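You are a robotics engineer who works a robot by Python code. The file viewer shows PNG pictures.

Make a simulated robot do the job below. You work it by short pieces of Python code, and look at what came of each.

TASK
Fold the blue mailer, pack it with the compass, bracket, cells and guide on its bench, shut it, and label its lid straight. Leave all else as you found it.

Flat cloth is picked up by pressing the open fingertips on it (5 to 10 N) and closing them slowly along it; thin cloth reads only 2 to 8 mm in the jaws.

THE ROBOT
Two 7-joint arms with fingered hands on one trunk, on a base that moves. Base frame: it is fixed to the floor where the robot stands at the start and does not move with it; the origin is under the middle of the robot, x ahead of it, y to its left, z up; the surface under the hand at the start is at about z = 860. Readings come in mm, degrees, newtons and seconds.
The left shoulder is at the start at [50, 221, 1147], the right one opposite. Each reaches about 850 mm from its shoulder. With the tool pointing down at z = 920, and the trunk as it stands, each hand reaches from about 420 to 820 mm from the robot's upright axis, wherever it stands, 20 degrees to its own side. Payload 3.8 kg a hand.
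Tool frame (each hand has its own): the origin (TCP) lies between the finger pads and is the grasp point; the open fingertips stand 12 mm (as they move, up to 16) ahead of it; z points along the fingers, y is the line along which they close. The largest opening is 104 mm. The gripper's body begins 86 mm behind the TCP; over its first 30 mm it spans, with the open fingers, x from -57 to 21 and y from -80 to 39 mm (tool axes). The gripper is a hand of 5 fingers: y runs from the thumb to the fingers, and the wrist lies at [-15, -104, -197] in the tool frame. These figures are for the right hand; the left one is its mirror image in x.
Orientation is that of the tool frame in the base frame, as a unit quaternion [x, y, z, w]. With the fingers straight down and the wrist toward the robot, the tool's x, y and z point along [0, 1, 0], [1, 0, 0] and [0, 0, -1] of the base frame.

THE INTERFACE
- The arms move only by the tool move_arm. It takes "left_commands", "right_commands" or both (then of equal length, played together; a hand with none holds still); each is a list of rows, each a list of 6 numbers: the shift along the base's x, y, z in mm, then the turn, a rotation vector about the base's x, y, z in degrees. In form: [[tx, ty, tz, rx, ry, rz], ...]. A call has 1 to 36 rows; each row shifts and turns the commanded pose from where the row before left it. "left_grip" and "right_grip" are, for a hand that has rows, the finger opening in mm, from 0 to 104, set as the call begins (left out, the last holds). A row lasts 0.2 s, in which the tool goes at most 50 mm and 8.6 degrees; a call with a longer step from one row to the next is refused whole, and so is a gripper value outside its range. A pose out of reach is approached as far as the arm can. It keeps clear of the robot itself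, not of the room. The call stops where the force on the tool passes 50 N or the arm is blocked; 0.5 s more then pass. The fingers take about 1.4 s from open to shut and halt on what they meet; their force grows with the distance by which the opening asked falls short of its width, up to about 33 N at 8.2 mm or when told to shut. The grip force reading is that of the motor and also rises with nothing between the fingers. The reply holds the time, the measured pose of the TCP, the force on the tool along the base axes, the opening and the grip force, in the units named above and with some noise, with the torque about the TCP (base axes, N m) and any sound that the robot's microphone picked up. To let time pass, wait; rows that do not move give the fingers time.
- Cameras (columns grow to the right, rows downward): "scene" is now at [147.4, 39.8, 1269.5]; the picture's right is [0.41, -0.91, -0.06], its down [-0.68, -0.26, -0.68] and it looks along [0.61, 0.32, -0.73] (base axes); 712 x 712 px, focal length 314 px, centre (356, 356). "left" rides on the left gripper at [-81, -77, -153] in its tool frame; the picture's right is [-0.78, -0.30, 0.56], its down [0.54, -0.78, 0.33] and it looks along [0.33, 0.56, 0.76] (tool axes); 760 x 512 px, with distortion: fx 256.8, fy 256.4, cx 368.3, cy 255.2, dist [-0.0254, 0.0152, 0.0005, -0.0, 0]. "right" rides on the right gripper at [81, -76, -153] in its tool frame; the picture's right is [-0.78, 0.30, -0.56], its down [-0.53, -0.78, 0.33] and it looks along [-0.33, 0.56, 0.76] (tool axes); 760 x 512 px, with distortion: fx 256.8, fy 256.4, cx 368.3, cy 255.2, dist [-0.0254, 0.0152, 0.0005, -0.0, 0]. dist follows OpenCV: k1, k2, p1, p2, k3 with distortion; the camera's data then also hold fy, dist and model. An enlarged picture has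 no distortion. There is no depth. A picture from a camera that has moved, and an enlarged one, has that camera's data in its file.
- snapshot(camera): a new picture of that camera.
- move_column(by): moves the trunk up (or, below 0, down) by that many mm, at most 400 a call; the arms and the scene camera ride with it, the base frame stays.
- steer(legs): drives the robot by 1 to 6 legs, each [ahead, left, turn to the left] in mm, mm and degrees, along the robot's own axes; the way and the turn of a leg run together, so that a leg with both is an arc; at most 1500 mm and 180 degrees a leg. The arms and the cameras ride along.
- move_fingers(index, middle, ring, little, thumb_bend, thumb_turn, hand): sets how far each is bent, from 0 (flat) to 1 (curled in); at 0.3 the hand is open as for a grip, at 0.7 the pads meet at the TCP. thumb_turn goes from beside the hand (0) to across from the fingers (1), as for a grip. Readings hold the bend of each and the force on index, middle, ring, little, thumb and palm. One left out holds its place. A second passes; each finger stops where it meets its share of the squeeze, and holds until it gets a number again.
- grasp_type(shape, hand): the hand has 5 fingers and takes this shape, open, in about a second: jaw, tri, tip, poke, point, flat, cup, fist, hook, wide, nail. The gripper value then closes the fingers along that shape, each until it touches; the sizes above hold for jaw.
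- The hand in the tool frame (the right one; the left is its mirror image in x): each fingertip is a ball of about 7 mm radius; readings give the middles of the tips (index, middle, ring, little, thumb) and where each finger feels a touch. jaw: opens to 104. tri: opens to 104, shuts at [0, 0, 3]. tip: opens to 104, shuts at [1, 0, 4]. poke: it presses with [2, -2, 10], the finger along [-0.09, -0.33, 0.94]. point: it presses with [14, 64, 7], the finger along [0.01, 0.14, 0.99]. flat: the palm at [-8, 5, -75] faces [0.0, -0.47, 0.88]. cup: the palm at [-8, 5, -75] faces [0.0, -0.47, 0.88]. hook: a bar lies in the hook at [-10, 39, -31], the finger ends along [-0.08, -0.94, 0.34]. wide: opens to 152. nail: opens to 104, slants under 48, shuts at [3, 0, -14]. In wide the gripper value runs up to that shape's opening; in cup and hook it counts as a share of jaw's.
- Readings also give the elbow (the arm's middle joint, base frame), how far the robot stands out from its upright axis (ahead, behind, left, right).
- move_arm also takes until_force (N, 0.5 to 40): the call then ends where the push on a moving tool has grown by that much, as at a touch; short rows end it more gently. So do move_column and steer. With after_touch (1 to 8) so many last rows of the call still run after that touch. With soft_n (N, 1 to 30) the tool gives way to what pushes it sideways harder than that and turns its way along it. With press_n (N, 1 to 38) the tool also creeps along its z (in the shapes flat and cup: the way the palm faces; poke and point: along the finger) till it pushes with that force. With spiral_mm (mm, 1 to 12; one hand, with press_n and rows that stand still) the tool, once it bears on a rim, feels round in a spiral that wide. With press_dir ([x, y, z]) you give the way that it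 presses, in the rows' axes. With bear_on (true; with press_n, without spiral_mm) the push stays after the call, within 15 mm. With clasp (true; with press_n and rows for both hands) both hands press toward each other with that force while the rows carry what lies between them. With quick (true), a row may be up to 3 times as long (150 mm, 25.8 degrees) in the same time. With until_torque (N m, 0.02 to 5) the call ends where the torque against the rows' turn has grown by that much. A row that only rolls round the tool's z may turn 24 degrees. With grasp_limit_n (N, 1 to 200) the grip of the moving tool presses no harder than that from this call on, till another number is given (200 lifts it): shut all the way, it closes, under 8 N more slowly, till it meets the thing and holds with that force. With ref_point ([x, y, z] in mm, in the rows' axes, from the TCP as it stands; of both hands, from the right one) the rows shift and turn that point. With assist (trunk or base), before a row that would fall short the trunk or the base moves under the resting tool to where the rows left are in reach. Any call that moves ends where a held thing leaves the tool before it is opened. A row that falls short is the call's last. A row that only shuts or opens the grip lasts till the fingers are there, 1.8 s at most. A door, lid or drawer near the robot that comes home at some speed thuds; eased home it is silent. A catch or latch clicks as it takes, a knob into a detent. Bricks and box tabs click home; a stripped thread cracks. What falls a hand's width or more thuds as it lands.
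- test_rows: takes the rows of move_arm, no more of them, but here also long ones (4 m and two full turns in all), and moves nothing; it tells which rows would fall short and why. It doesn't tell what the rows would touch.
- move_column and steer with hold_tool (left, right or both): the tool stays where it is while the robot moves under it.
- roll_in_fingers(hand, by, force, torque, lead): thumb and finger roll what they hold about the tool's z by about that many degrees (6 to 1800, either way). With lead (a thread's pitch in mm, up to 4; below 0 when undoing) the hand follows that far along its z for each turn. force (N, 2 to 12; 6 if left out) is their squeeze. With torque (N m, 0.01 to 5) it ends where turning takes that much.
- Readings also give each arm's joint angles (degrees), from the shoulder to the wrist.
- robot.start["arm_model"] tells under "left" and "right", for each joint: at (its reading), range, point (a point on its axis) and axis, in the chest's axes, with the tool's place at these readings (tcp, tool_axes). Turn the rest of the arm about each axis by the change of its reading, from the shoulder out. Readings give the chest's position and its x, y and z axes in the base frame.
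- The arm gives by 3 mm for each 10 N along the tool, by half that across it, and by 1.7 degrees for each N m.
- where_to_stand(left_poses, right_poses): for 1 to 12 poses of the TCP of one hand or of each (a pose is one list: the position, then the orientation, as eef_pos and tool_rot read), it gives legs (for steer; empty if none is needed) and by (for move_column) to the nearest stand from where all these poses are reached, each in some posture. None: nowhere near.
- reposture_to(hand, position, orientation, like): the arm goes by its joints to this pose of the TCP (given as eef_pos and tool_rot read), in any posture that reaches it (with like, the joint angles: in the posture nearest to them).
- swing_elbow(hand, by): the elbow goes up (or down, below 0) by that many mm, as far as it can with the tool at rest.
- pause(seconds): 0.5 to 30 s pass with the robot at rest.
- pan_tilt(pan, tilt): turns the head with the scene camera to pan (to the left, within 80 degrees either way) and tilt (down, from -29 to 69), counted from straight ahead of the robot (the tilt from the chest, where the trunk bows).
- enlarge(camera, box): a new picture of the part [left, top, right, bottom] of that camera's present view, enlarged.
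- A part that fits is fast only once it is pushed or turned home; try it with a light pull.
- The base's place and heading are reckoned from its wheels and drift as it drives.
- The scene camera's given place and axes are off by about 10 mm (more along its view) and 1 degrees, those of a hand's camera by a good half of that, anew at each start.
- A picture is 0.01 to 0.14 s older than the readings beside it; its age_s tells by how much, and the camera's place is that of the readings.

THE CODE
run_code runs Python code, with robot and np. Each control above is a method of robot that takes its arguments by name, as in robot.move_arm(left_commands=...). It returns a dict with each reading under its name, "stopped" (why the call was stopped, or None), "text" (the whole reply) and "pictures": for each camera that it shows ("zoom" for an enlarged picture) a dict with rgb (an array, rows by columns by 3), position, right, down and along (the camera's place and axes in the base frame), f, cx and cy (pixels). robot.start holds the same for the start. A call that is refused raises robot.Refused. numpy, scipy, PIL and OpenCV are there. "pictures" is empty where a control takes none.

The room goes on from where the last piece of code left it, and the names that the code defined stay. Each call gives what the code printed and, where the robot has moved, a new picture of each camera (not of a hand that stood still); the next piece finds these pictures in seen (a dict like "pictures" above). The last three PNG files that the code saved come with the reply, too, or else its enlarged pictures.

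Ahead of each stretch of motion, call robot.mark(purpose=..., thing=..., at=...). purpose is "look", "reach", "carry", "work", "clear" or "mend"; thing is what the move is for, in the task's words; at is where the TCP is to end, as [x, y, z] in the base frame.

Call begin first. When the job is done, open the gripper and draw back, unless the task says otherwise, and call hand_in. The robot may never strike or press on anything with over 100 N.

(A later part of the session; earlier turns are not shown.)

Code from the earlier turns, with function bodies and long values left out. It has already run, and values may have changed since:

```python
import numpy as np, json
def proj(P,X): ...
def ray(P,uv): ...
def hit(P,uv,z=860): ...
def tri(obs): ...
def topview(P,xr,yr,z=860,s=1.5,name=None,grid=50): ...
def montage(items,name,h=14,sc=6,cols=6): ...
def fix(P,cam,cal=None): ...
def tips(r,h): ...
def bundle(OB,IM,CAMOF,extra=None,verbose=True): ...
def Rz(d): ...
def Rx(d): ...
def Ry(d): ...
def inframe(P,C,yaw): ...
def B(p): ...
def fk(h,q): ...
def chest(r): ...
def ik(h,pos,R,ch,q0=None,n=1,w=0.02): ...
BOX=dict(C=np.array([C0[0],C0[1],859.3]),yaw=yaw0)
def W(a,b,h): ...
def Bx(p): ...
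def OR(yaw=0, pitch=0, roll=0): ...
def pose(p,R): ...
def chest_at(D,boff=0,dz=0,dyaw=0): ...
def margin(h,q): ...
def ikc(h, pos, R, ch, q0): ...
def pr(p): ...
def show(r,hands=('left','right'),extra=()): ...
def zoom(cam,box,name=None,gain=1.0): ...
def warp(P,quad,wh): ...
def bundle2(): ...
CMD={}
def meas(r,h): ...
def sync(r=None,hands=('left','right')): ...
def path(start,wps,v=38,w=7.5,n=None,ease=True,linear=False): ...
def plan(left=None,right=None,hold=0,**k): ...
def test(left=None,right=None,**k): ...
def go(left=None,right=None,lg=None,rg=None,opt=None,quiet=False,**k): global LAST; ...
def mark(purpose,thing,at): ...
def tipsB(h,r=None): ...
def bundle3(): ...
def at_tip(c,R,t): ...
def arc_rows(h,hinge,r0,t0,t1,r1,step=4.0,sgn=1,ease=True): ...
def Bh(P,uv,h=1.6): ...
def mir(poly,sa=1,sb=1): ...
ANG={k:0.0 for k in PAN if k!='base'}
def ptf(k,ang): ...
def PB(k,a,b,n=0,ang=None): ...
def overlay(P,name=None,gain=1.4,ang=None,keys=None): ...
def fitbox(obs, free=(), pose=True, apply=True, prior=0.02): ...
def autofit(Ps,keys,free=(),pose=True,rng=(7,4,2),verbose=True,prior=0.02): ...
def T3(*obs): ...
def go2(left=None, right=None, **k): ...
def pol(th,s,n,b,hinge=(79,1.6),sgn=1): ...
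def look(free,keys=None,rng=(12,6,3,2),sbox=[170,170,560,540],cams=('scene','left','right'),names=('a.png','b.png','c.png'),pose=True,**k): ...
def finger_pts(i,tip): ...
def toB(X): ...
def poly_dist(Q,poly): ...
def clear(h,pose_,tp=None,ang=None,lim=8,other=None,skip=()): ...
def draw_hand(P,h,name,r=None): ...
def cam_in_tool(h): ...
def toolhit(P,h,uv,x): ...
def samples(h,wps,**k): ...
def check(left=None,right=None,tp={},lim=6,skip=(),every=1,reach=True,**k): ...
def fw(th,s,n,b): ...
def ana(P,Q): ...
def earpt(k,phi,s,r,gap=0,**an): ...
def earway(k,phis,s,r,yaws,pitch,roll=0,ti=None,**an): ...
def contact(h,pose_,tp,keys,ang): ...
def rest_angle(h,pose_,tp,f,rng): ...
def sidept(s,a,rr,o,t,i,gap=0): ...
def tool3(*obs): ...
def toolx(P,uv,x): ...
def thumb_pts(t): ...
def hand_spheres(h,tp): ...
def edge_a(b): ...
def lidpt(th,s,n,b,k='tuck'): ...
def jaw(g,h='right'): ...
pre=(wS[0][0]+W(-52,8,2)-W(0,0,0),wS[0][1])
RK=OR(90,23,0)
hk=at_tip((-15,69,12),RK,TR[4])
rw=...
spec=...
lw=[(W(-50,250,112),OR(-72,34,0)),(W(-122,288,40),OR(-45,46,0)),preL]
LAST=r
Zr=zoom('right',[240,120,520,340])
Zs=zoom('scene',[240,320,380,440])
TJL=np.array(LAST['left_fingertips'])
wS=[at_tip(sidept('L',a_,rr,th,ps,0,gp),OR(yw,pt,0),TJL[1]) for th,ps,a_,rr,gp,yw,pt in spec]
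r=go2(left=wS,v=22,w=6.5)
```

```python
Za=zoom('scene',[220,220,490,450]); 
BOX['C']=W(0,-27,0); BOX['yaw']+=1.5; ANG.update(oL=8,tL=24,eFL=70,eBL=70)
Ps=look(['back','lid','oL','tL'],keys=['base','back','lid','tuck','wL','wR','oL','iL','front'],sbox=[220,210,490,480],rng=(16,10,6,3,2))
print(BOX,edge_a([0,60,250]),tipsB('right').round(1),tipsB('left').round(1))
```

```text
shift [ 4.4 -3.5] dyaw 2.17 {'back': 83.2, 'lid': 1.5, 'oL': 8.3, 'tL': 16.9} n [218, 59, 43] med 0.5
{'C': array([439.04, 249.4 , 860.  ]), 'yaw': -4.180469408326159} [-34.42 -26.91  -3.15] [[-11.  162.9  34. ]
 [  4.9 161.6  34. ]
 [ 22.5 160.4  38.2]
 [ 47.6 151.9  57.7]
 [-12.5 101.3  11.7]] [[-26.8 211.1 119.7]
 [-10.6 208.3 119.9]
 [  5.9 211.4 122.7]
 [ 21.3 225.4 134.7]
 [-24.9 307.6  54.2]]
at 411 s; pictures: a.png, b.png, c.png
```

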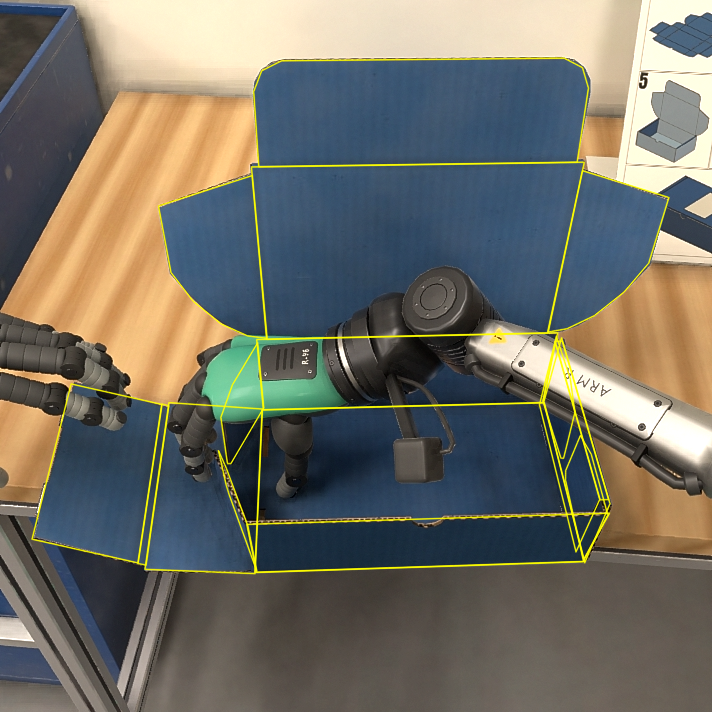

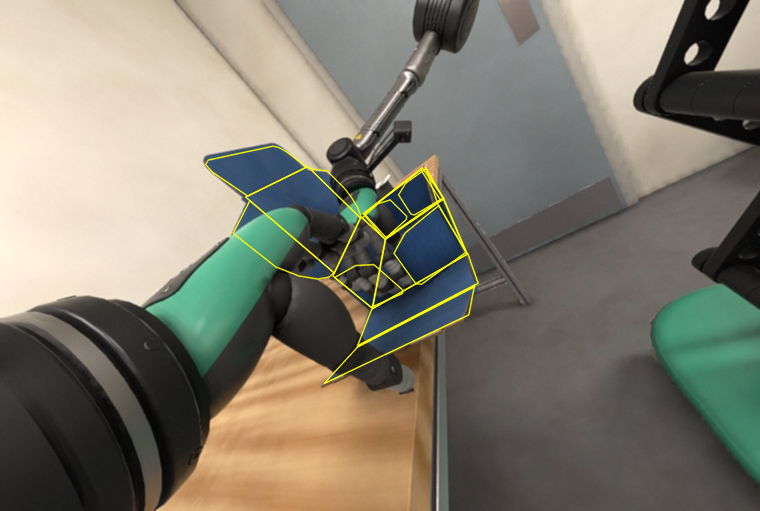

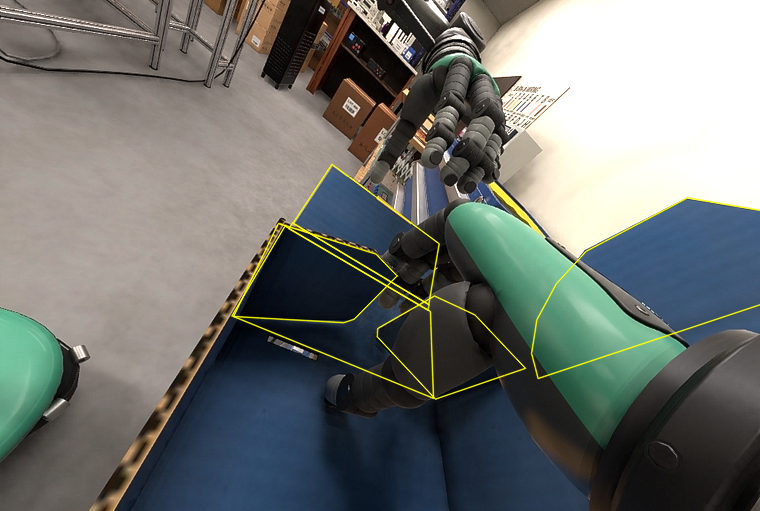

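```python
ANG.update(eFL=68,eBL=72,back=85,lid=0,oL=6,tL=20)
print(LAST['right_fingertips'])
TR=np.array([[6.2,59,2.5],[-11.3,59,4],[-28.3,58,1],[-43,54,-18],[1.1,-58,2.7]])
RK=OR(90,18,0)
hk=at_tip((-15,53,12),RK,TR[4]); print(np.round(toB(hk[0]+TR@RK.T)).tolist(),np.round(Bx(hk[0])))
print(clear('right',hk,TR,lim=10))
TRc=np.array([[6,12,5],[-11,13,5],[-28,12,2],[-46,19,-9],TR[4]])
print(np.round(toB(hk[0]+TRc@RK.T)).tolist())
for th in (60,65,70,75): print(th,clear('right',hk,TRc,{'oL':th,'tL':30,'eFL':104,'eBL':104},lim=4,skip=('base',),other=(pre,TJL)))
sync()
spec=[(6,20,-50,36,22,-32,50),(10,27,-46,36,2,-38,50),(24,31,-36,38,0,-55,46),(40,32,-27,40,0,-72,40),(55,32,-18,43,0,-82,35),(68,32,-12,46,0,-88,31)]
wS=[at_tip(sidept('L',a_,rr,th,ps,0,gp),OR(yw,pt,0),TJL[1]) for th,ps,a_,rr,gp,yw,pt in spec]
for (th,ps,*_),w_ in zip(spec,wS): print(th,np.round(Bx(w_[0])),rest_angle('left',w_,TJL,lambda x:{'oL':x,'tL':ps},np.arange(120,-20,-1)),clear('left',w_,TJL,{'oL':th,'tL':ps},skip=('oL','tL','iL'),other=(hk,TRc)))
preL=(wS[0][0]+W(-36,26,0)-W(0,0,0),wS[0][1])
lw=[(W(-80,300,70),OR(-66,40,0)),(W(-124,305,5),OR(-44,47,0)),preL]
rw=[(CMD['right'][0]+[0,0,3],CMD['right'][1]),at_tip((-15,53,15),RK,TR[4])]
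check(left=lw,right=rw,tp={'left':TJL,'right':TR},lim=7,v=36)
```

```text
[[5.4, 11.9, 4.4], [-10.6, 11.6, 4.2], [-28.2, 13.0, 0.2], [-53.7, 13.7, -20.7], [3.1, -53.6, 2.5]]
[[-20.0, 164.0, 48.0], [-3.0, 165.0, 47.0], [14.0, 163.0, 49.0], [29.0, 153.0, 66.0], [-15.0, 53.0, 12.0]] [-14. 107.  32.]
['base:thT 2', 'eFL:idx1 1', 'eFL:midT 9', 'eBL:lit2 -0', 'eBL:ring1 5', 'table:thT 4']
[[-20.0, 120.0, 31.0], [-3.0, 121.0, 32.0], [14.0, 119.0, 34.0], [32.0, 123.0, 47.0], [-15.0, 53.0, 12.0]]
60 ['eFL:idxT 4', 'eBL:litT 4', 'oL:mid2 2', 'table:thT 4']
65 ['eFL:idxT 4', 'eBL:litT 4', 'oL:mid2 -2', 'oL:idx2 3', 'oL:ring2 4', 'table:thT 4']
70 ['eFL:idxT 4', 'eBL:litT 4', 'oL:mid1 -6', 'oL:idx2 -0', 'oL:ring2 0', 'tL:mid1 3', 'table:thT 4']
75 ['eFL:idxT 4', 'eBL:litT 4', 'oL:mid1 -8', 'oL:ring1 -4', 'oL:idx1 -4', 'tL:mid0 -2', 'tL:ring1 2', 'iL:mid0 1', 'iL:ring0 4', 'table:thT 4']
6 [-91. 267. -42.] (np.int64(6), ('iL', 'mid1', array([-73., 272.,  -7.]))) []
10 [-85. 259. -11.] (np.int64(16), ('iL', 'idx1', array([-71., 250.,  -7.]))) []
24 [-71. 259.  25.] (np.int64(28), ('iL', 'idx2', array([-56., 255.,  -7.]))) []
40 [-53. 250.  59.] (np.int64(41), ('iL', 'mid2', array([-28., 266.,  -7.]))) []
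55 [-36. 230.  85.] (np.int64(55), ('iL', 'mid2', array([-18., 261.,  -7.]))) []
68 [-25. 206. 101.] (np.int64(68), ('iL', 'midT', array([-12., 255.,  -7.]))) ['HANDS:midT-palm 27']
0 left [-35. 271.  87.] ['HANDS:ringT-mid1 25']
0 right [ -6. 150.  37.] ['base:thT 3', 'table:thT 5', 'HANDS:mid1-ringT 25']
1 right [ -7. 149.  37.] ['base:thT 4', 'table:thT 5']
2 right [ -7. 147.  37.] ['base:thT 4', 'table:thT 6']
3 right [ -8. 143.  37.] ['base:thT 4', 'table:thT 6']
4 right [ -9. 137.  37.] ['base:thT 5', 'table:thT 6']
5 right [-10. 130.  36.] ['base:thT 5', 'table:thT 7']
6 right [-11. 122.  36.] ['base:thT 5', 'table:thT 7']
7 right [-13. 113.  36.] ['base:thT 5', 'eFL:idx1 7', 'eBL:lit2 5', 'table:thT 7']
8 right [-14. 107.  35.] ['base:thT 5', 'eFL:idx1 2', 'eBL:lit2 1', 'eBL:ring1 6', 'table:thT 7']
9 rows: every row is in reach
at 414 s; pictures: scene
```

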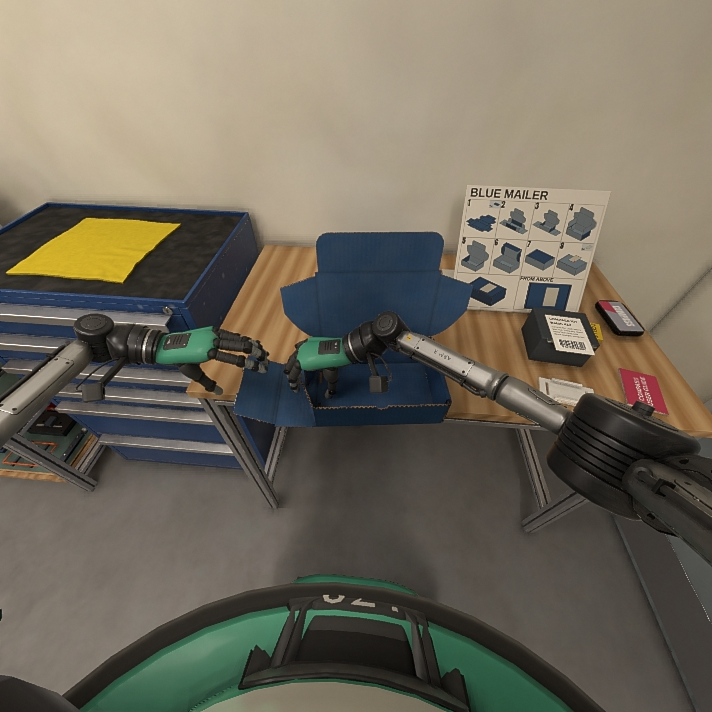

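```python
mark('mend','blue mailer',hk[0])
r=go2(left=lw,right=rw,rg=104,v=36,quiet=True); print(r['stopped'],tipsB('right').round(1).tolist())
r=go(right=[(hk[0]-[0,0,1],RK)],n=1,hold=2,opt=dict(press_n=7,press_dir=[0,0,-1]),quiet=True); show(r,('right',))
r=robot.move_fingers(index=0.66,middle=0.66,ring=0.66,little=0.66,hand='right'); LAST=r; show(r,('right',)); sync(hands=('right',))
r=go(right=[CMD['right']],n=1,hold=2,opt=dict(press_n=8,press_dir=[0,0,-1],bear_on=True)); print(tipsB('right').round(1),r['right_bend'],r.get('right_touch'),r.get('right_still pressing with'))
ANG.update(eFL=102,eBL=102)
Ps=look(['back','lid','oL','tL'],keys=['base','back','lid','tuck','wL','wR','oL','iL','front'],sbox=[220,250,450,480],rng=(8,5,3,2),names=('a.png',None,'c.png'))
```

```text
None [[-20.3, 164.7, 51.9], [-3.9, 164.5, 50.1], [12.8, 164.2, 53.6], [28.5, 154.6, 70.5], [-15.1, 50.5, 15.5]]
t 418.5 stopped None 
right box [-14.2 110.8  31.9] ypr [90.2 18.5 -0.5] F [ 0.2 -0.3  7.1] gap 96.1 ff [0.4, 0.0, 0.1, 3.6, 2.7, 0.1] q [56, 16, -74, 63, -68, 52, 103]
  | right joints allow a turn about the tool's z of: [30.0, -40.0]
t 420.3 stopped None 
right box [-14.5 108.7  29.6] ypr [90.  17.7 -0.2] F [0.2 0.7 5.8] gap 53.9 ff [0.5, 0.1, 0.2, 0.1, 5.5, 0.1] q [56, 15, -74, 63, -69, 53, 104]
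t 421.8 stopped None 
left box [-126.5  293.1  -41.4] ypr [-32.1  49.9   0.5] F [-0.1 -0.7  0.7] gap 94.2 ff [0.0, 0.0, 0.1, 0.0, 0.1, 0.0] q [-35, 9, 16, 96, 134, -46, -126]
right box [-14.3 108.8  29.3] ypr [90.2 17.6 -0.2] F [-1.   0.7  7.3] gap 51.7 ff [0.3, 0.0, 0.2, 0.0, 7.9, 0.0] q [56, 15, -74, 62, -69, 53, 104]
  | right joints allow a turn about the tool's z of: [30.0, -40.0]
[[-21.1 115.2  30.6]
 [ -3.5 121.9  29.6]
 [ 12.9 120.8  33.4]
 [ 28.2 140.4  49.2]
 [-14.   53.2  10.4]] [0.71, 0.66, 0.68, 0.48, 0.36, 0.98] [[8.7, 0.9, -1.3], None, [-28.1, 6.0, -3.1], None, [4.0, -66.3, 6.4]] 8
shift [0.4 0.6] dyaw -0.02 {'back': 83.3, 'lid': 2.1, 'oL': 7.4, 'tL': 19.9} n [173, 139, 52] med 0.66
at 424 s; pictures: scene, right, left, a.png, c.png
```

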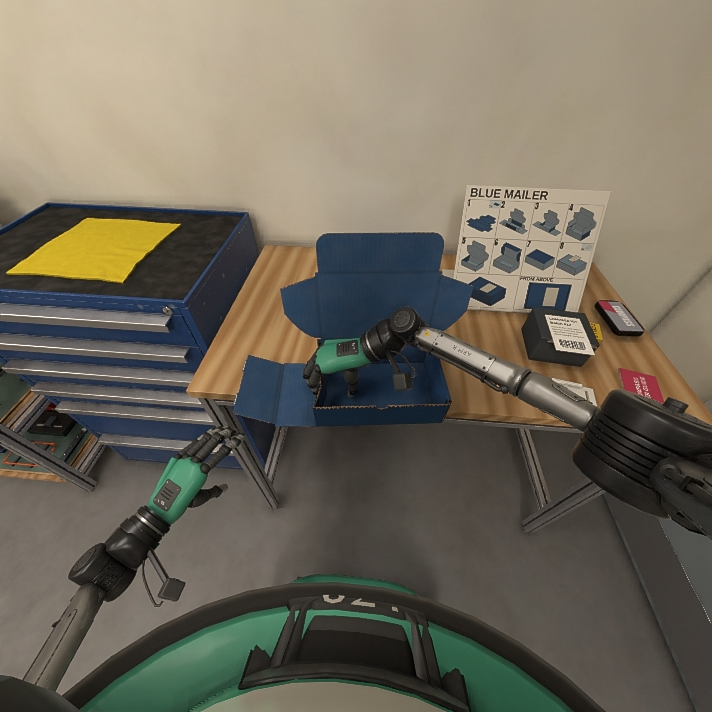

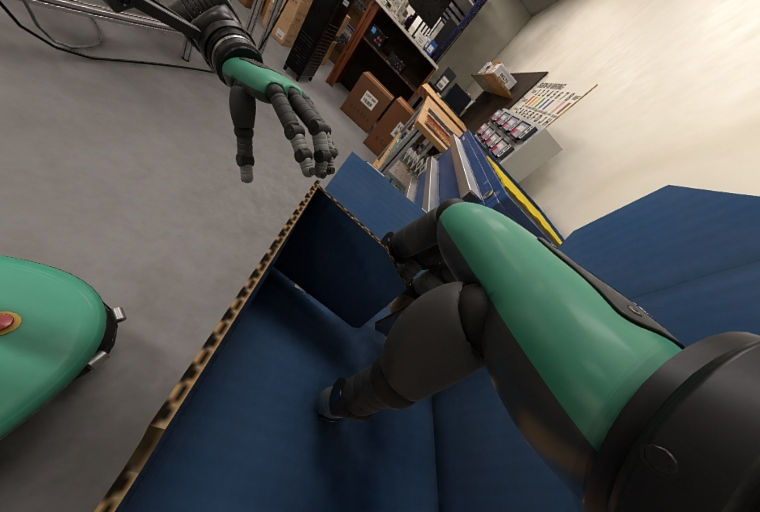

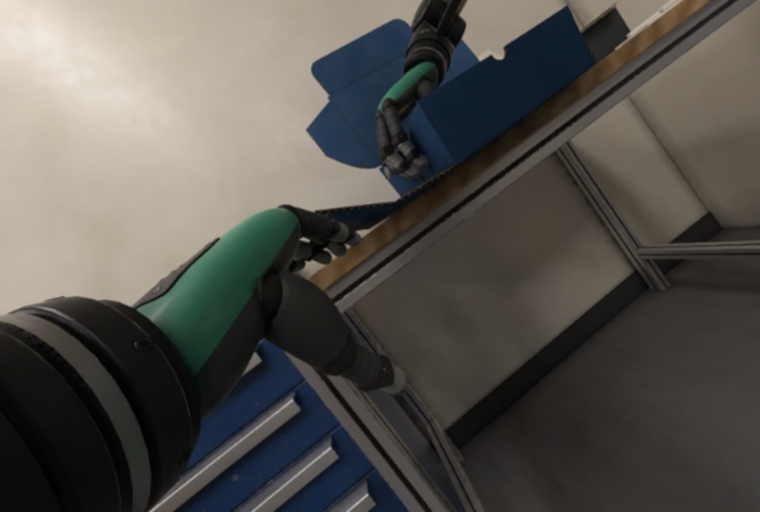

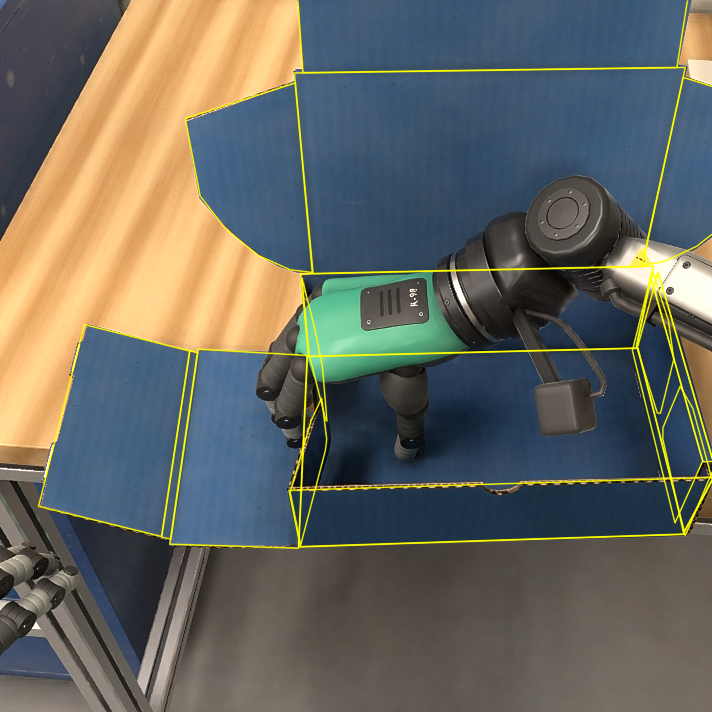

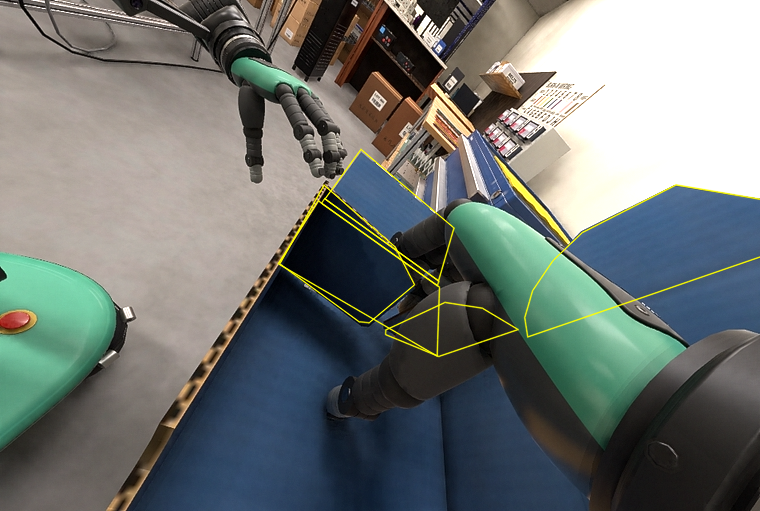

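```python
TJL=np.array(LAST['left_fingertips'])
spec=[(6,20,-50,36,22,-32,50),(10,27,-46,36,2,-38,50),(24,31,-36,38,0,-55,46),(42,32,-26,40,0,-73,40),(60,32,-15,44,0,-85,33)]
wS=[at_tip(sidept('L',a_,rr,th,ps,0,gp),OR(yw,pt,0),TJL[1]) for th,ps,a_,rr,gp,yw,pt in spec]
def goheld(w,hold_n,**k):
    r=go(left=w,**k)
    for _ in range(2):
        if not r['stopped']: break
        if 'left the tool' not in r['stopped']: break
        sync(hands=('right',))
        r=go(right=[CMD['right']],n=1,hold=2,opt=dict(press_n=hold_n,press_dir=[0,0,-1],bear_on=True))
        if r['right_ft_force'][2]<0.6*hold_n: break
        p=CMD['left'][0]; P=[x[0] for x in w]; j=int(np.argmin([np.linalg.norm(q-p) for q in P]))
        if j<len(w)-1 and (P[j+1]-P[j])@(p-P[j])>-1e-6: j+=1
        w=w[j:]; r=go(left=w,**k)
    return r
mark('work','blue mailer',wS[-1][0])
r=goheld(wS,8,v=22,w=6.5); print(tipsB('left').round(1), r.get('left_touch'),r.get('right_touch'),r.get('right_still pressing with'))
ANG.update(oL=58,tL=33)
Ps=look(None,sbox=[240,290,420,470])
```

```text
Traceback (most recent call last):
  File "code147", line 18, in <module>
    r=goheld(wS,8,v=22,w=6.5); print(tipsB('left').round(1), r.get('left_touch'),r.get('right_touch'),r.get('right_still pressing with'))
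TypeError: goheld() got multiple values for argument 'w'
at 424 s; pictures: none, as the robot has not moved
```

```python
def goheld(way,hold_n,**k):
    r=go(left=way,**k)
    for _ in range(2):
        if not r['stopped'] or 'left the tool' not in r['stopped']: break
        sync(hands=('right',))
        r=go(right=[CMD['right']],n=1,hold=2,opt=dict(press_n=hold_n,press_dir=[0,0,-1],bear_on=True))
        if r['right_ft_force'][2]<0.6*hold_n: break
        p=CMD['left'][0]; P=[x[0] for x in way]; j=int(np.argmin([np.linalg.norm(q-p) for q in P]))
        if j<len(way)-1 and (P[j+1]-P[j])@(p-P[j])>-1e-6: j+=1
        way=way[j:]; r=go(left=way,**k)
    return r
mark('work','blue mailer',wS[-1][0])
r=goheld(wS,8,v=22,w=6.5); print(tipsB('left').round(1), r.get('left_touch'),r.get('right_touch'),r.get('right_still pressing with'))
ANG.update(oL=58,tL=33)
Ps=look(None,sbox=[240,290,420,470])
```

```text
t 428.2 stopped None 
left box [-31.1 221.9  89.7] ypr [-85.1  32.9   0.5] F [-0.7  1.4 -0.5] gap 94.4 ff [1.1, 0.0, 0.1, 0.1, 0.1, 0.0] q [10, 49, -16, 90, 119, -66, -85]
right box [-14.6 108.2  29.3] ypr [90.1 17.5 -0.2] F [-0.6  0.7  6.5] gap 51.3 ff [0.4, 0.1, 0.1, 0.1, 7.4, 0.1] q [56, 15, -74, 63, -69, 53, 104]
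  | left joints allow a turn about the tool's z of: [120.0, -50.0]
[[-33.  172.6 117.7]
 [-15.4 171.6 118.7]
 [ -0.4 174.2 123.2]
 [ 14.2 188.7 135.7]
 [-35.5 270.1  56.5]] [[-9.8, 62.7, 7.9], None, None, None, None] [[8.7, 1.4, -0.9], None, None, None, [4.3, -67.4, 7.7]] 8
at 431 s; pictures: scene, left, a.png, b.png, c.png
```

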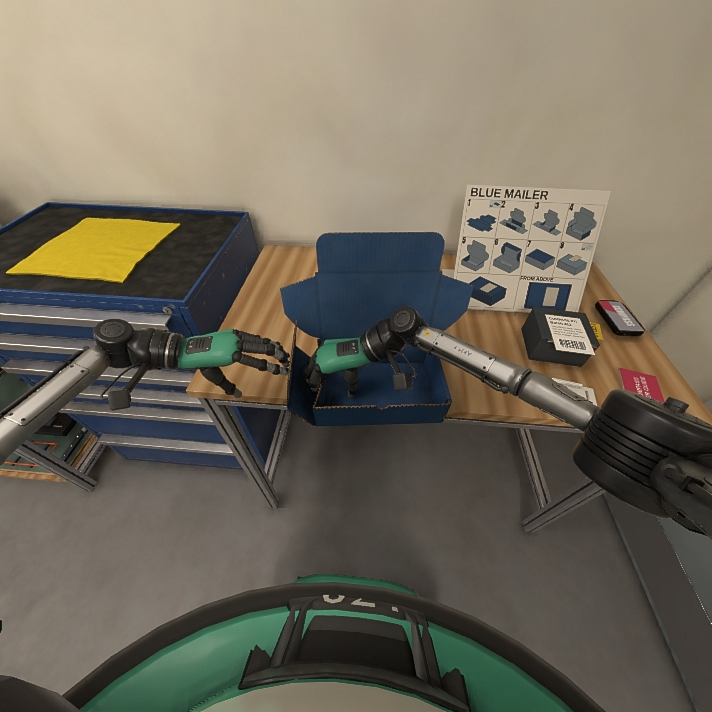

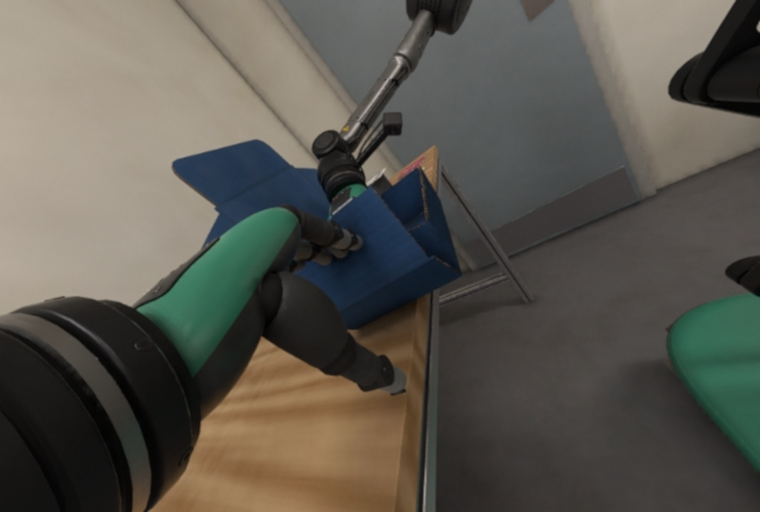

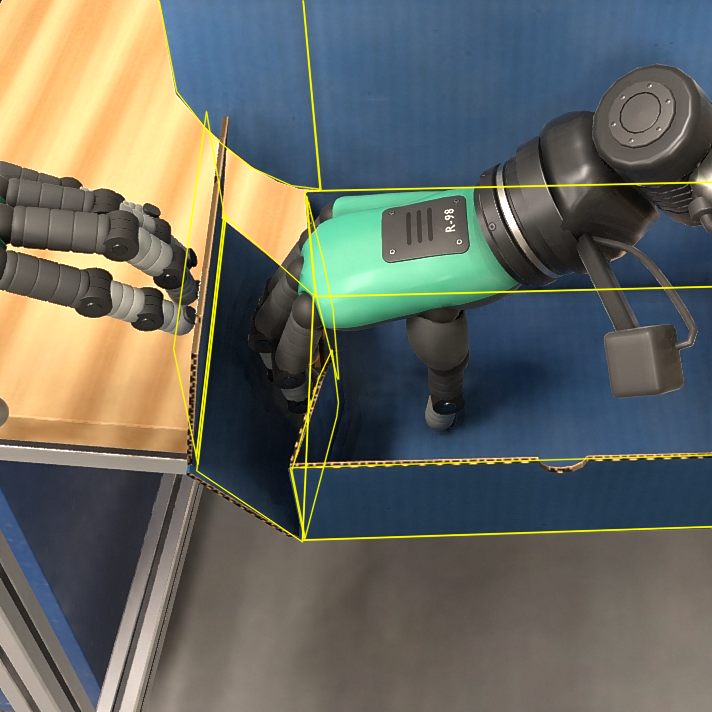

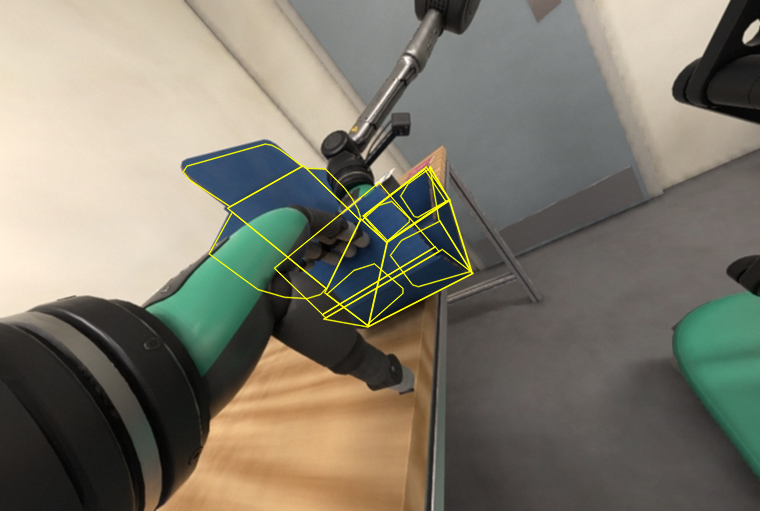

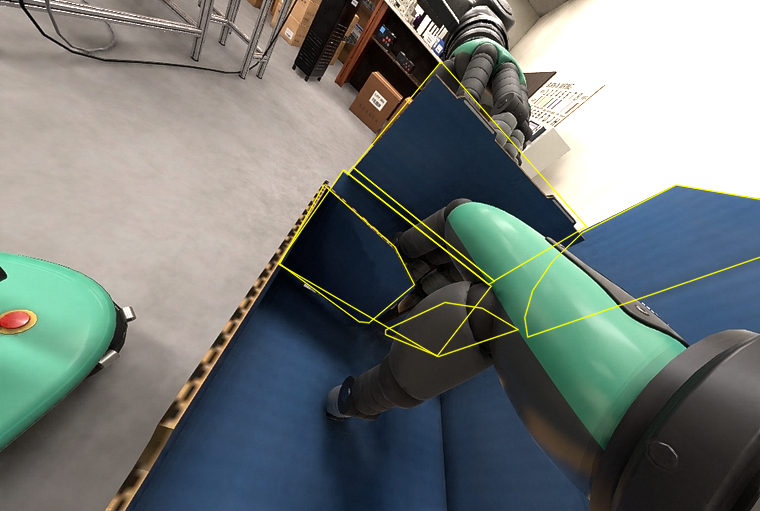

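```python
back=at_tip(sidept('L',-16,45,42,27,0),OR(-85,36,0),TJL[1])
RH=OR(90,0,0)
pR,RR=meas(LAST,'right'); CMD['right']=(pR-[0,0,2],RR)
rw=[(pR+W(0,2,48)-W(0,0,0),OR(90,18,0)),(W(-10,70,92),OR(90,14,0)),(W(2,-25,70),OR(90,3,0)),(W(5,-45,40),RH),(W(5,-45,17),RH)]
ANG.update(oL=42,tL=27,eFL=82,eBL=82); svL=CMD['left']; CMD['left']=back
print(clear('left',back,TJL,skip=('iL',),other=(hk,TRc)))
check(right=rw,tp={'right':jaw(86)},lim=5,v=38); CMD['left']=svL
mark('work','blue mailer',back[0])
r=go(left=[back],n=3,quiet=True); show(r); print(r.get('right_still pressing with'))
mark('reach','blue mailer',rw[-1][0])
r=go2(right=rw,rg=86,v=38); 
mark('work','blue mailer',W(5,-45,12))
r=go(right=[(W(5,-45,13),RH)],n=1,hold=3,opt=dict(press_n=18,press_dir=[0,0,-1],bear_on=True)); print(tipsB('right').round(1))
Ps=look(['back','lid','oL','tL'],keys=['base','back','lid','tuck','wL','wR','oL','iL','front'],sbox=[220,210,490,480],rng=(12,8,5,3,2))
```

```text
[]
7 right [  5. -45.  17.] ['base:midT 2', 'base:idxT 3', 'base:thT 3', 'table:midT 4']
8 rows: every row is in reach
t 434.1 stopped None 
left box [-31.4 260.7  64.4] ypr [-84.8  36.    0.1] F [-0.1  1.  -0.6] gap 97.1 ff [0.7, 0.1, 0.0, 0.0, 0.0, 0.0] q [9, 48, -13, 81, 123, -73, -94]
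right box [-14.6 108.1  29.3] ypr [89.9 17.7 -0.1] F [-0.6  0.2  7.6] gap 51.1 ff [0.4, 0.1, 0.4, 0.0, 7.7, 0.0] q [56, 15, -74, 63, -69, 53, 104]
  | left joints allow a turn about the tool's z of: [100.0, -60.0]
8
t 436.6 stopped None 
left box [-31.1 260.3  64. ] ypr [-84.8  36.    0.1] F [-0.4  1.   0.3] gap 96.3 ff [0.0, 0.3, 0.0, 0.1, 0.0, 0.0] q [9, 48, -13, 81, 123, -73, -94]
right box [  4.5 -46.1  18.8] ypr [89.7  0.8  0.3] F [-0.2  0.9 -0.4] gap 87.9 ff [0.1, 0.0, 0.1, 0.1, 0.0, 0.0] q [63, 27, -79, 64, -74, 62, 106]
  | right joints allow a turn about the tool's z of: [40.0, -40.0]
t 438.3 stopped None 
left box [-32.1 259.7  64.3] ypr [-84.8  36.    0.3] F [ 0.6  0.1 -0.7] gap 96.2 ff [0.1, 0.4, 0.1, 0.0, 0.1, 0.0] q [9, 48, -13, 81, 123, -73, -94]
right box [  6.  -45.4  12.5] ypr [89.5  1.3 -0.2] F [-2.4 -3.3 20.2] gap 83.6 ff [0.1, 10.7, 0.0, 0.1, 9.3, 0.0] q [62, 26, -79, 62, -74, 61, 104]
  | right joints allow a turn about the tool's z of: [40.0, -40.0]
[[  0.5   5.3   9.8]
 [ 16.3   5.1   9.2]
 [ 33.6   4.3  13.8]
 [ 49.8   5.   30.4]
 [  4.3 -98.6   9.3]]
shift [-1.  -6.4] dyaw 1.47 {'back': 79.3, 'lid': 7.8, 'oL': 37.5, 'tL': 33.1} n [225, 69, 26] med 0.65
at 441 s; pictures: scene, right, left, a.png, b.png, c.png
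```

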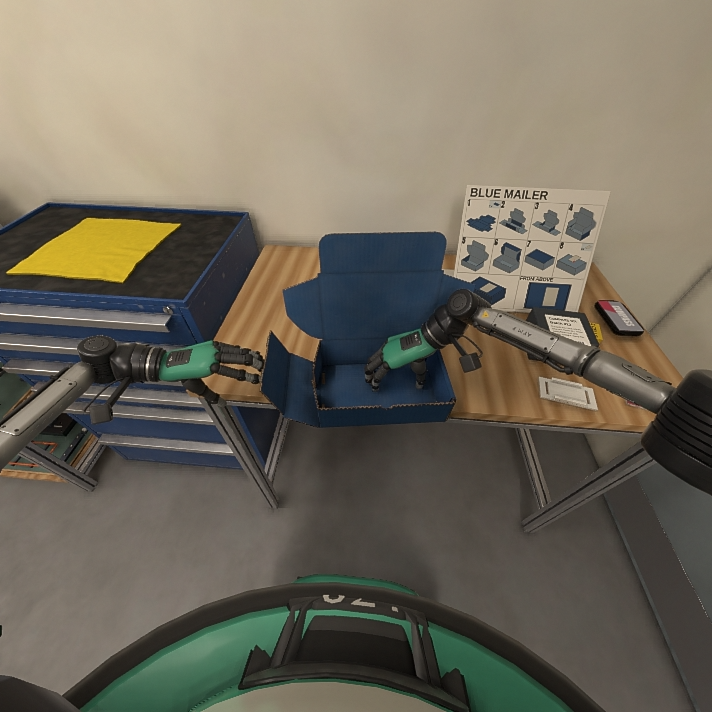

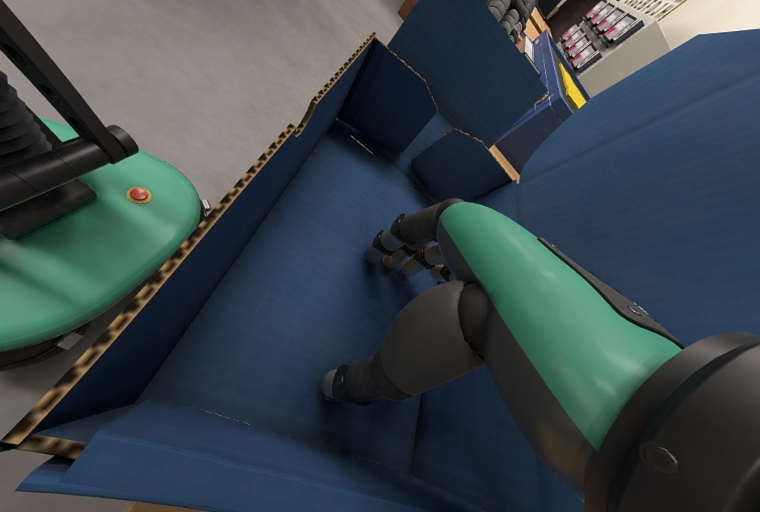

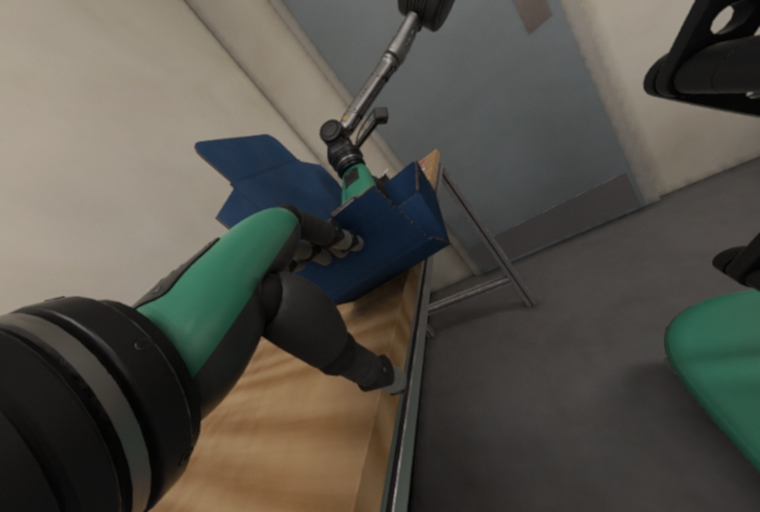

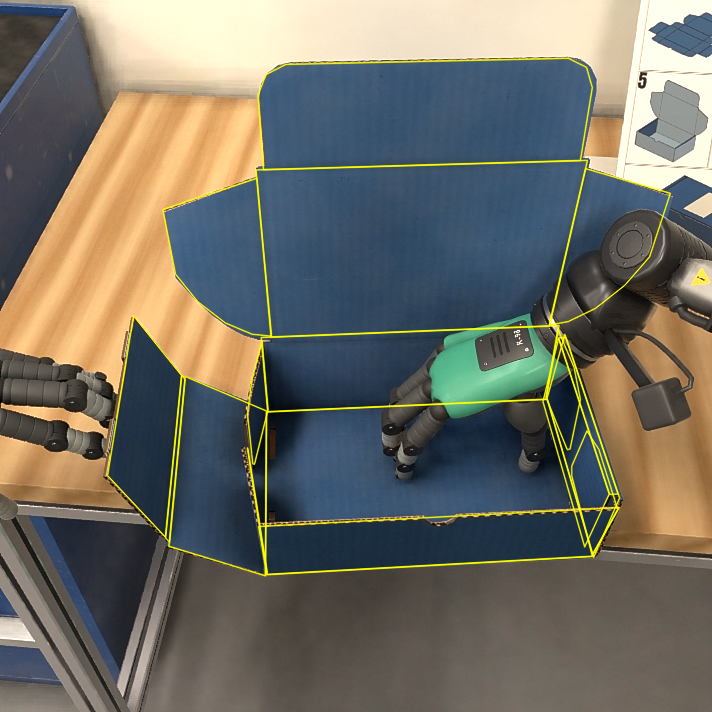

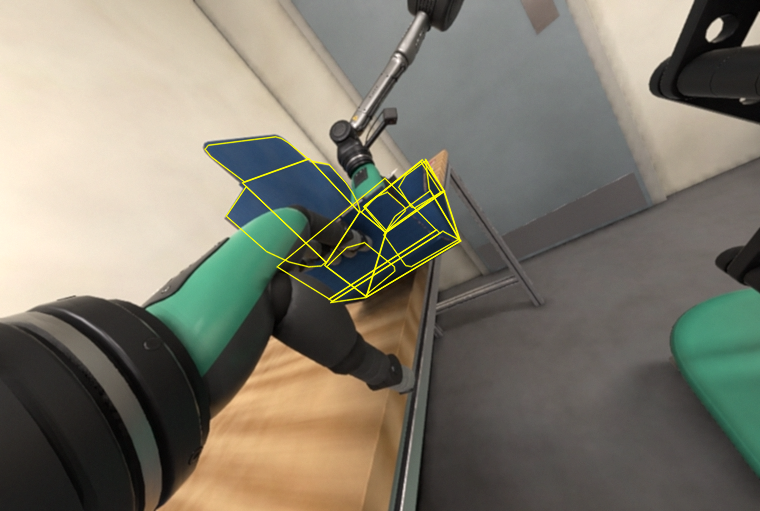

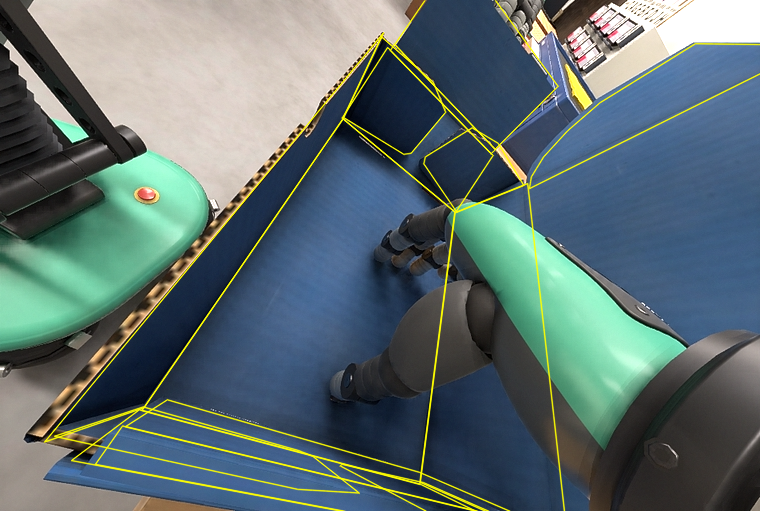

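```python
ANG.update(back=84,lid=2)
TJL=np.array(LAST['left_fingertips'])
sp=[(56,36,-12,46,-87,34),(75,38,-6,49,-90,31),(90,43,-3,52,-90,28),(91.5,65,-2,53,-90,26),(91.5,86,-2,53,-90,24)]
wT=[at_tip(sidept('L',a_,rr,th,ps*0.9,ps*0.1),OR(yw,pt,0),TJL[1]) for th,ps,a_,rr,yw,pt in sp]
for (th,ps,*_),w_ in zip(sp,wT): print(th,ps,np.round(Bx(w_[0])),clear('left',w_,TJL,{'oL':th,'tL':ps*.9,'iL':ps*.1}),clear('right',meas(LAST,'right'),None,{'oL':th,'tL':ps*.9,'iL':ps*.1},skip=('base','iR','tR','oR','eFR','eBR'),other=(w_,TJL)))
t=robot.test_rows(**plan(left=wT+[(W(-7,122,32),OR(-90,0,0))],v=30))['text'].split('\n')[0]; print(t)
if 'every row' in t:
    mark('work','blue mailer',wT[-1][0])
    r=goheld(wT,18,v=18,w=6.5); print(tipsB('left').round(1), r.get('left_touch'))
    ANG.update(oL=91,tL=77,iL=9,eFL=90,eBL=90)
    Ps=look(['back','lid'],keys=['base','back','lid','tuck','wL','wR','oL','front'],sbox=[250,250,470,470],rng=(6,4,2))
```

```text
56 36 [-26. 226.  90.] ['iL:midT 0', 'iL:ringT 2', 'iL:idxT 3'] ['table:thT 1']
75 38 [-17. 184. 105.] ['iL:midT -0', 'iL:idxT 3', 'iL:ringT 3'] ['table:thT 1']
90 43 [-14. 145. 105.] ['iL:midT -0', 'iL:idxT 1', 'iL:ringT 4'] ['table:thT 1']
91.5 65 [-13. 126.  91.] ['iL:idxT -0', 'iL:midT -0', 'iL:ringT 4'] ['table:thT 1']
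91.5 86 [-13. 119.  73.] ['iL:idxT -2', 'iL:midT -0', 'iL:ringT 5'] ['table:thT 1']
every row is in reach
t 445.7 stopped None 
left box [-12.9 121.1  71.3] ypr [-90.3  24.1   0.7] F [-0.4  0.5  2.6] gap 97.1 ff [0.1, 1.6, 0.0, 0.0, 0.0, 0.0] q [26, 39, -33, 89, 101, -62, -71]
right box [  5.1 -37.3  13.8] ypr [88.1  0.6 -0.2] F [-1.3  0.4 18.5] gap 85.1 ff [0.0, 7.0, 0.0, 0.1, 11.3, 0.0] q [63, 26, -79, 62, -75, 61, 105]
  | left joints allow a turn about the tool's z of: [130.0, -160.0]
[[-19.   65.8  93.4]
 [ -2.2  64.   92.9]
 [ 13.3  66.3  96.8]
 [ 29.1  77.4 111.2]
 [-12.8 174.1  45.9]] [None, [9.1, 61.0, 10.9], None, None, None]
shift [-0.2  0.5] dyaw -0.25 {'back': 78.1, 'lid': 10.0} n [161, 53, 38] med 0.49
at 448 s; pictures: scene, left, a.png, b.png, c.png
```

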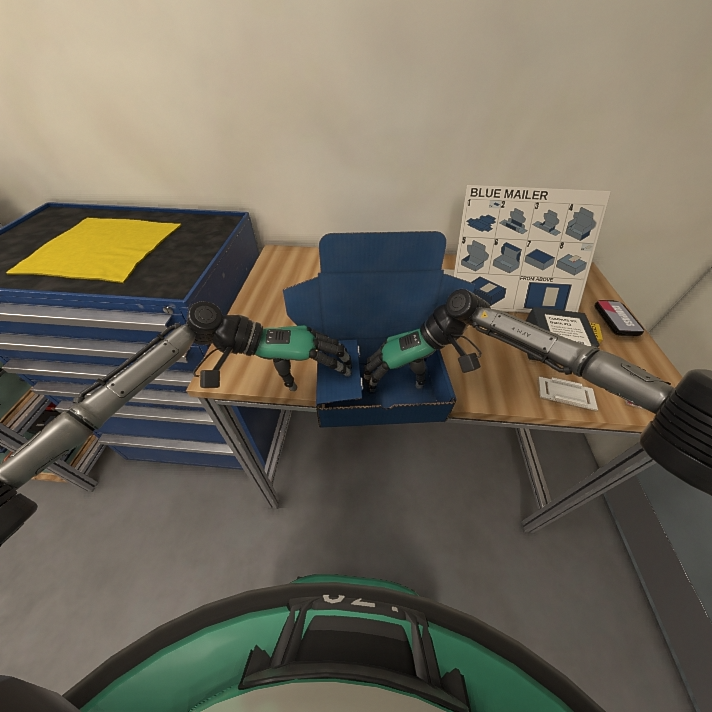

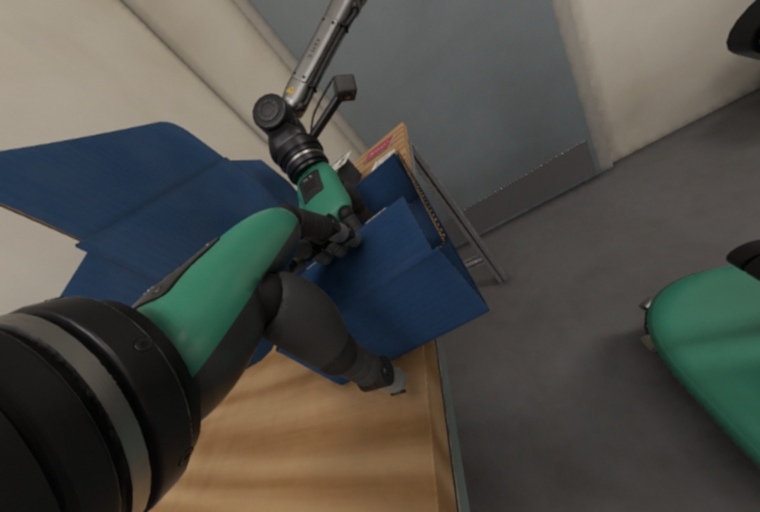

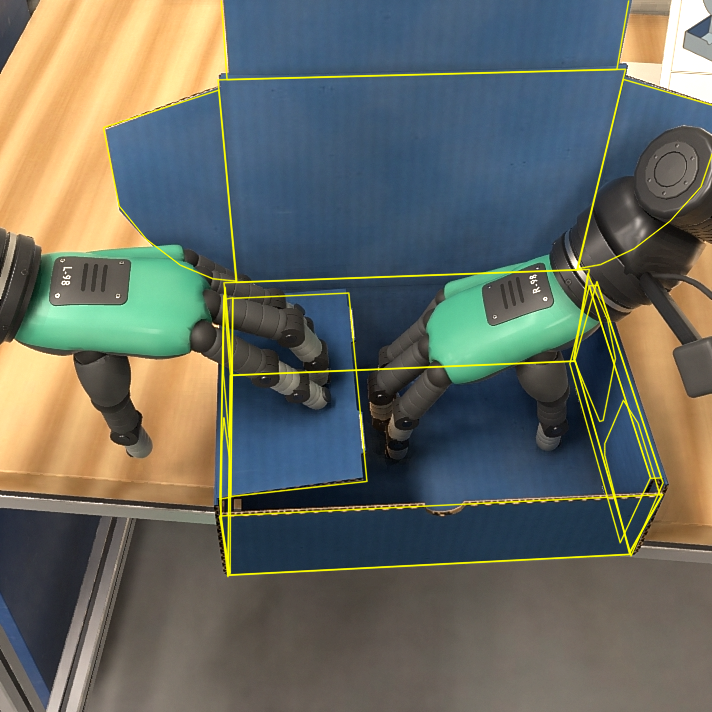

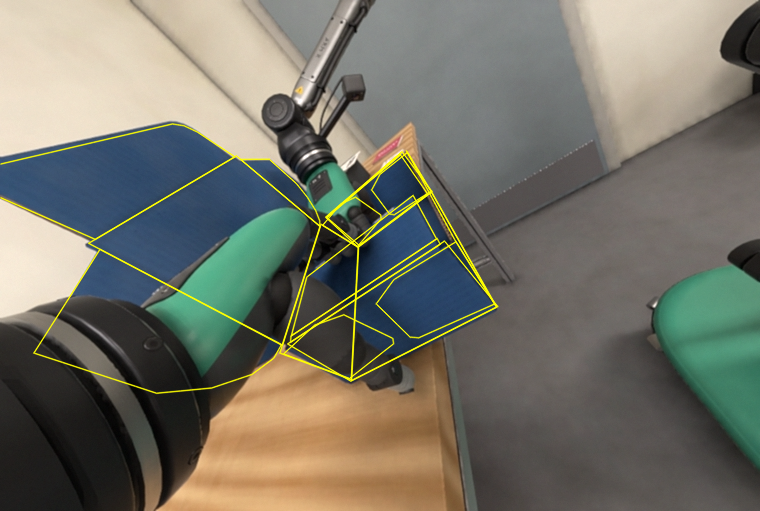

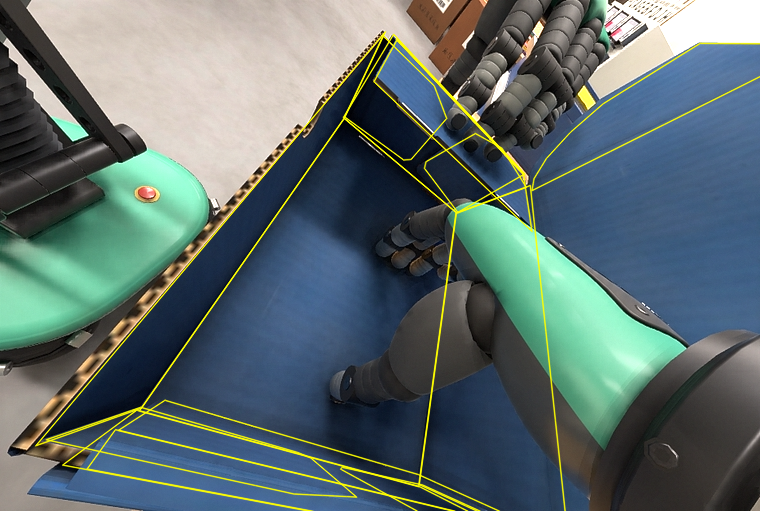

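```python
ANG.update(back=84,lid=2)
pR,RR=meas(LAST,'right'); CMD['right']=(pR-[0,0,5],RR)
rw=[(W(4,-42,70),OR(88,0,0)),(W(-5,-70,125),OR(80,2,0)),(W(-45,-190,160),OR(52,4,0))]
def pstep(ps,g,pt,rr,t_=None):
    t_=t_ or min(ps-10,105); tp=jaw(g,'left'); return at_tip(sidept('L',4,rr,91,t_,ps-t_),OR(-90,pt,0),tp[1])
s1,s2=pstep(102,70,21,53),pstep(125,52,14,52); s3=pstep(150,34,7,52,108)
check(left=[s1,s2],right=rw,tp={'right':jaw(86),'left':jaw(70,'left')},skip=('iL','tL','oL'),lim=5,v=38)
mark('clear','blue mailer',rw[-1][0])
r=go2(right=rw[:2],v=38,quiet=True); show(r)
mark('work','blue mailer',W(-7,121,33))
r=go2(left=[s1,s2],right=rw[2:],lg=56,v=30,n=5,quiet=True); show(r,('left',)); print(tipsB('left').round(0).tolist(), r.get('left_touch'))
r=go2(left=[s3],lg=34,n=3,quiet=True); show(r,('left',)); print(tipsB('left').round(0).tolist(), r.get('left_touch'))
ANG.update(oL=90,tL=108,iL=42)
Ps=look(['back','lid'],keys=['base','back','lid','tuck','wL','wR','oL','oR','front'],sbox=[250,220,490,460],rng=(12,6,4,2))
print(tipsB('left').round(0).tolist())
```

```text
1 left [ -8. 106.  70.] ['HANDS:mid2-mid1 23']
1 right [  4. -42.  69.] ['HANDS:mid1-mid2 23']
8 rows: every row is in reach
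t 451.7 stopped None 
left box [-11.1 120.3  71.9] ypr [-90.   23.9   0.4] F [ 0.  -0.3  1.5] gap 94.9 ff [0.0, 1.5, 0.0, 0.0, 0.0, 0.0] q [26, 39, -33, 89, 101, -62, -71]
right box [ -7.9 -72.6 119.7] ypr [80.2  2.   0.5] F [ 0.7 -0.3  0.1] gap 85.0 ff [0.0, 0.0, 0.0, 0.0, 0.1, 0.0] q [69, 41, -76, 83, -74, 63, 122]
  | right joints allow a turn about the tool's z of: [30.0, -310.0]
t 453.6 stopped None 
left box [ -5.3 106.6  54.4] ypr [-89.9  14.1   0.2] F [-0.  -1.   3.4] gap 55.0 ff [1.7, 1.0, 0.1, 0.1, 0.0, 0.0] q [32, 37, -40, 88, 90, -62, -62]
  | left joints allow a turn about the tool's z of: [130.0, -160.0]
  | right joints allow a turn about the tool's z of: [10.0, -330.0]
[[-11.0, 71.0, 59.0], [6.0, 70.0, 59.0], [23.0, 72.0, 63.0], [37.0, 75.0, 75.0], [-6.0, 138.0, 44.0]] [[-5.9, 32.0, 8.3], [12.4, 34.4, 10.1], None, None, None]
t 454.9 stopped None 
left box [ -5.4 110.2  42.3] ypr [-90.    7.    0.4] F [ 0.6 -2.1  0.8] gap 39.9 ff [2.3, 0.2, 0.0, 0.0, 0.9, 0.0] q [35, 36, -44, 88, 83, -64, -57]
  | left joints allow a turn about the tool's z of: [130.0, -160.0]
[[-11.0, 82.0, 42.0], [5.0, 81.0, 42.0], [21.0, 80.0, 46.0], [36.0, 84.0, 58.0], [-6.0, 133.0, 36.0]] [[-7.1, 23.2, 6.6], None, None, None, [0.3, -16.4, 2.3]]
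shift [ 0.3 -1.3] dyaw 0.09 {'back': 82.9, 'lid': 3.1} n [230, 55, 104] med 0.83
[[-11.0, 83.0, 42.0], [5.0, 82.0, 42.0], [21.0, 81.0, 46.0], [36.0, 86.0, 58.0], [-6.0, 134.0, 36.0]]
at 455 s; pictures: scene, right, left, a.png, b.png, c.png
```

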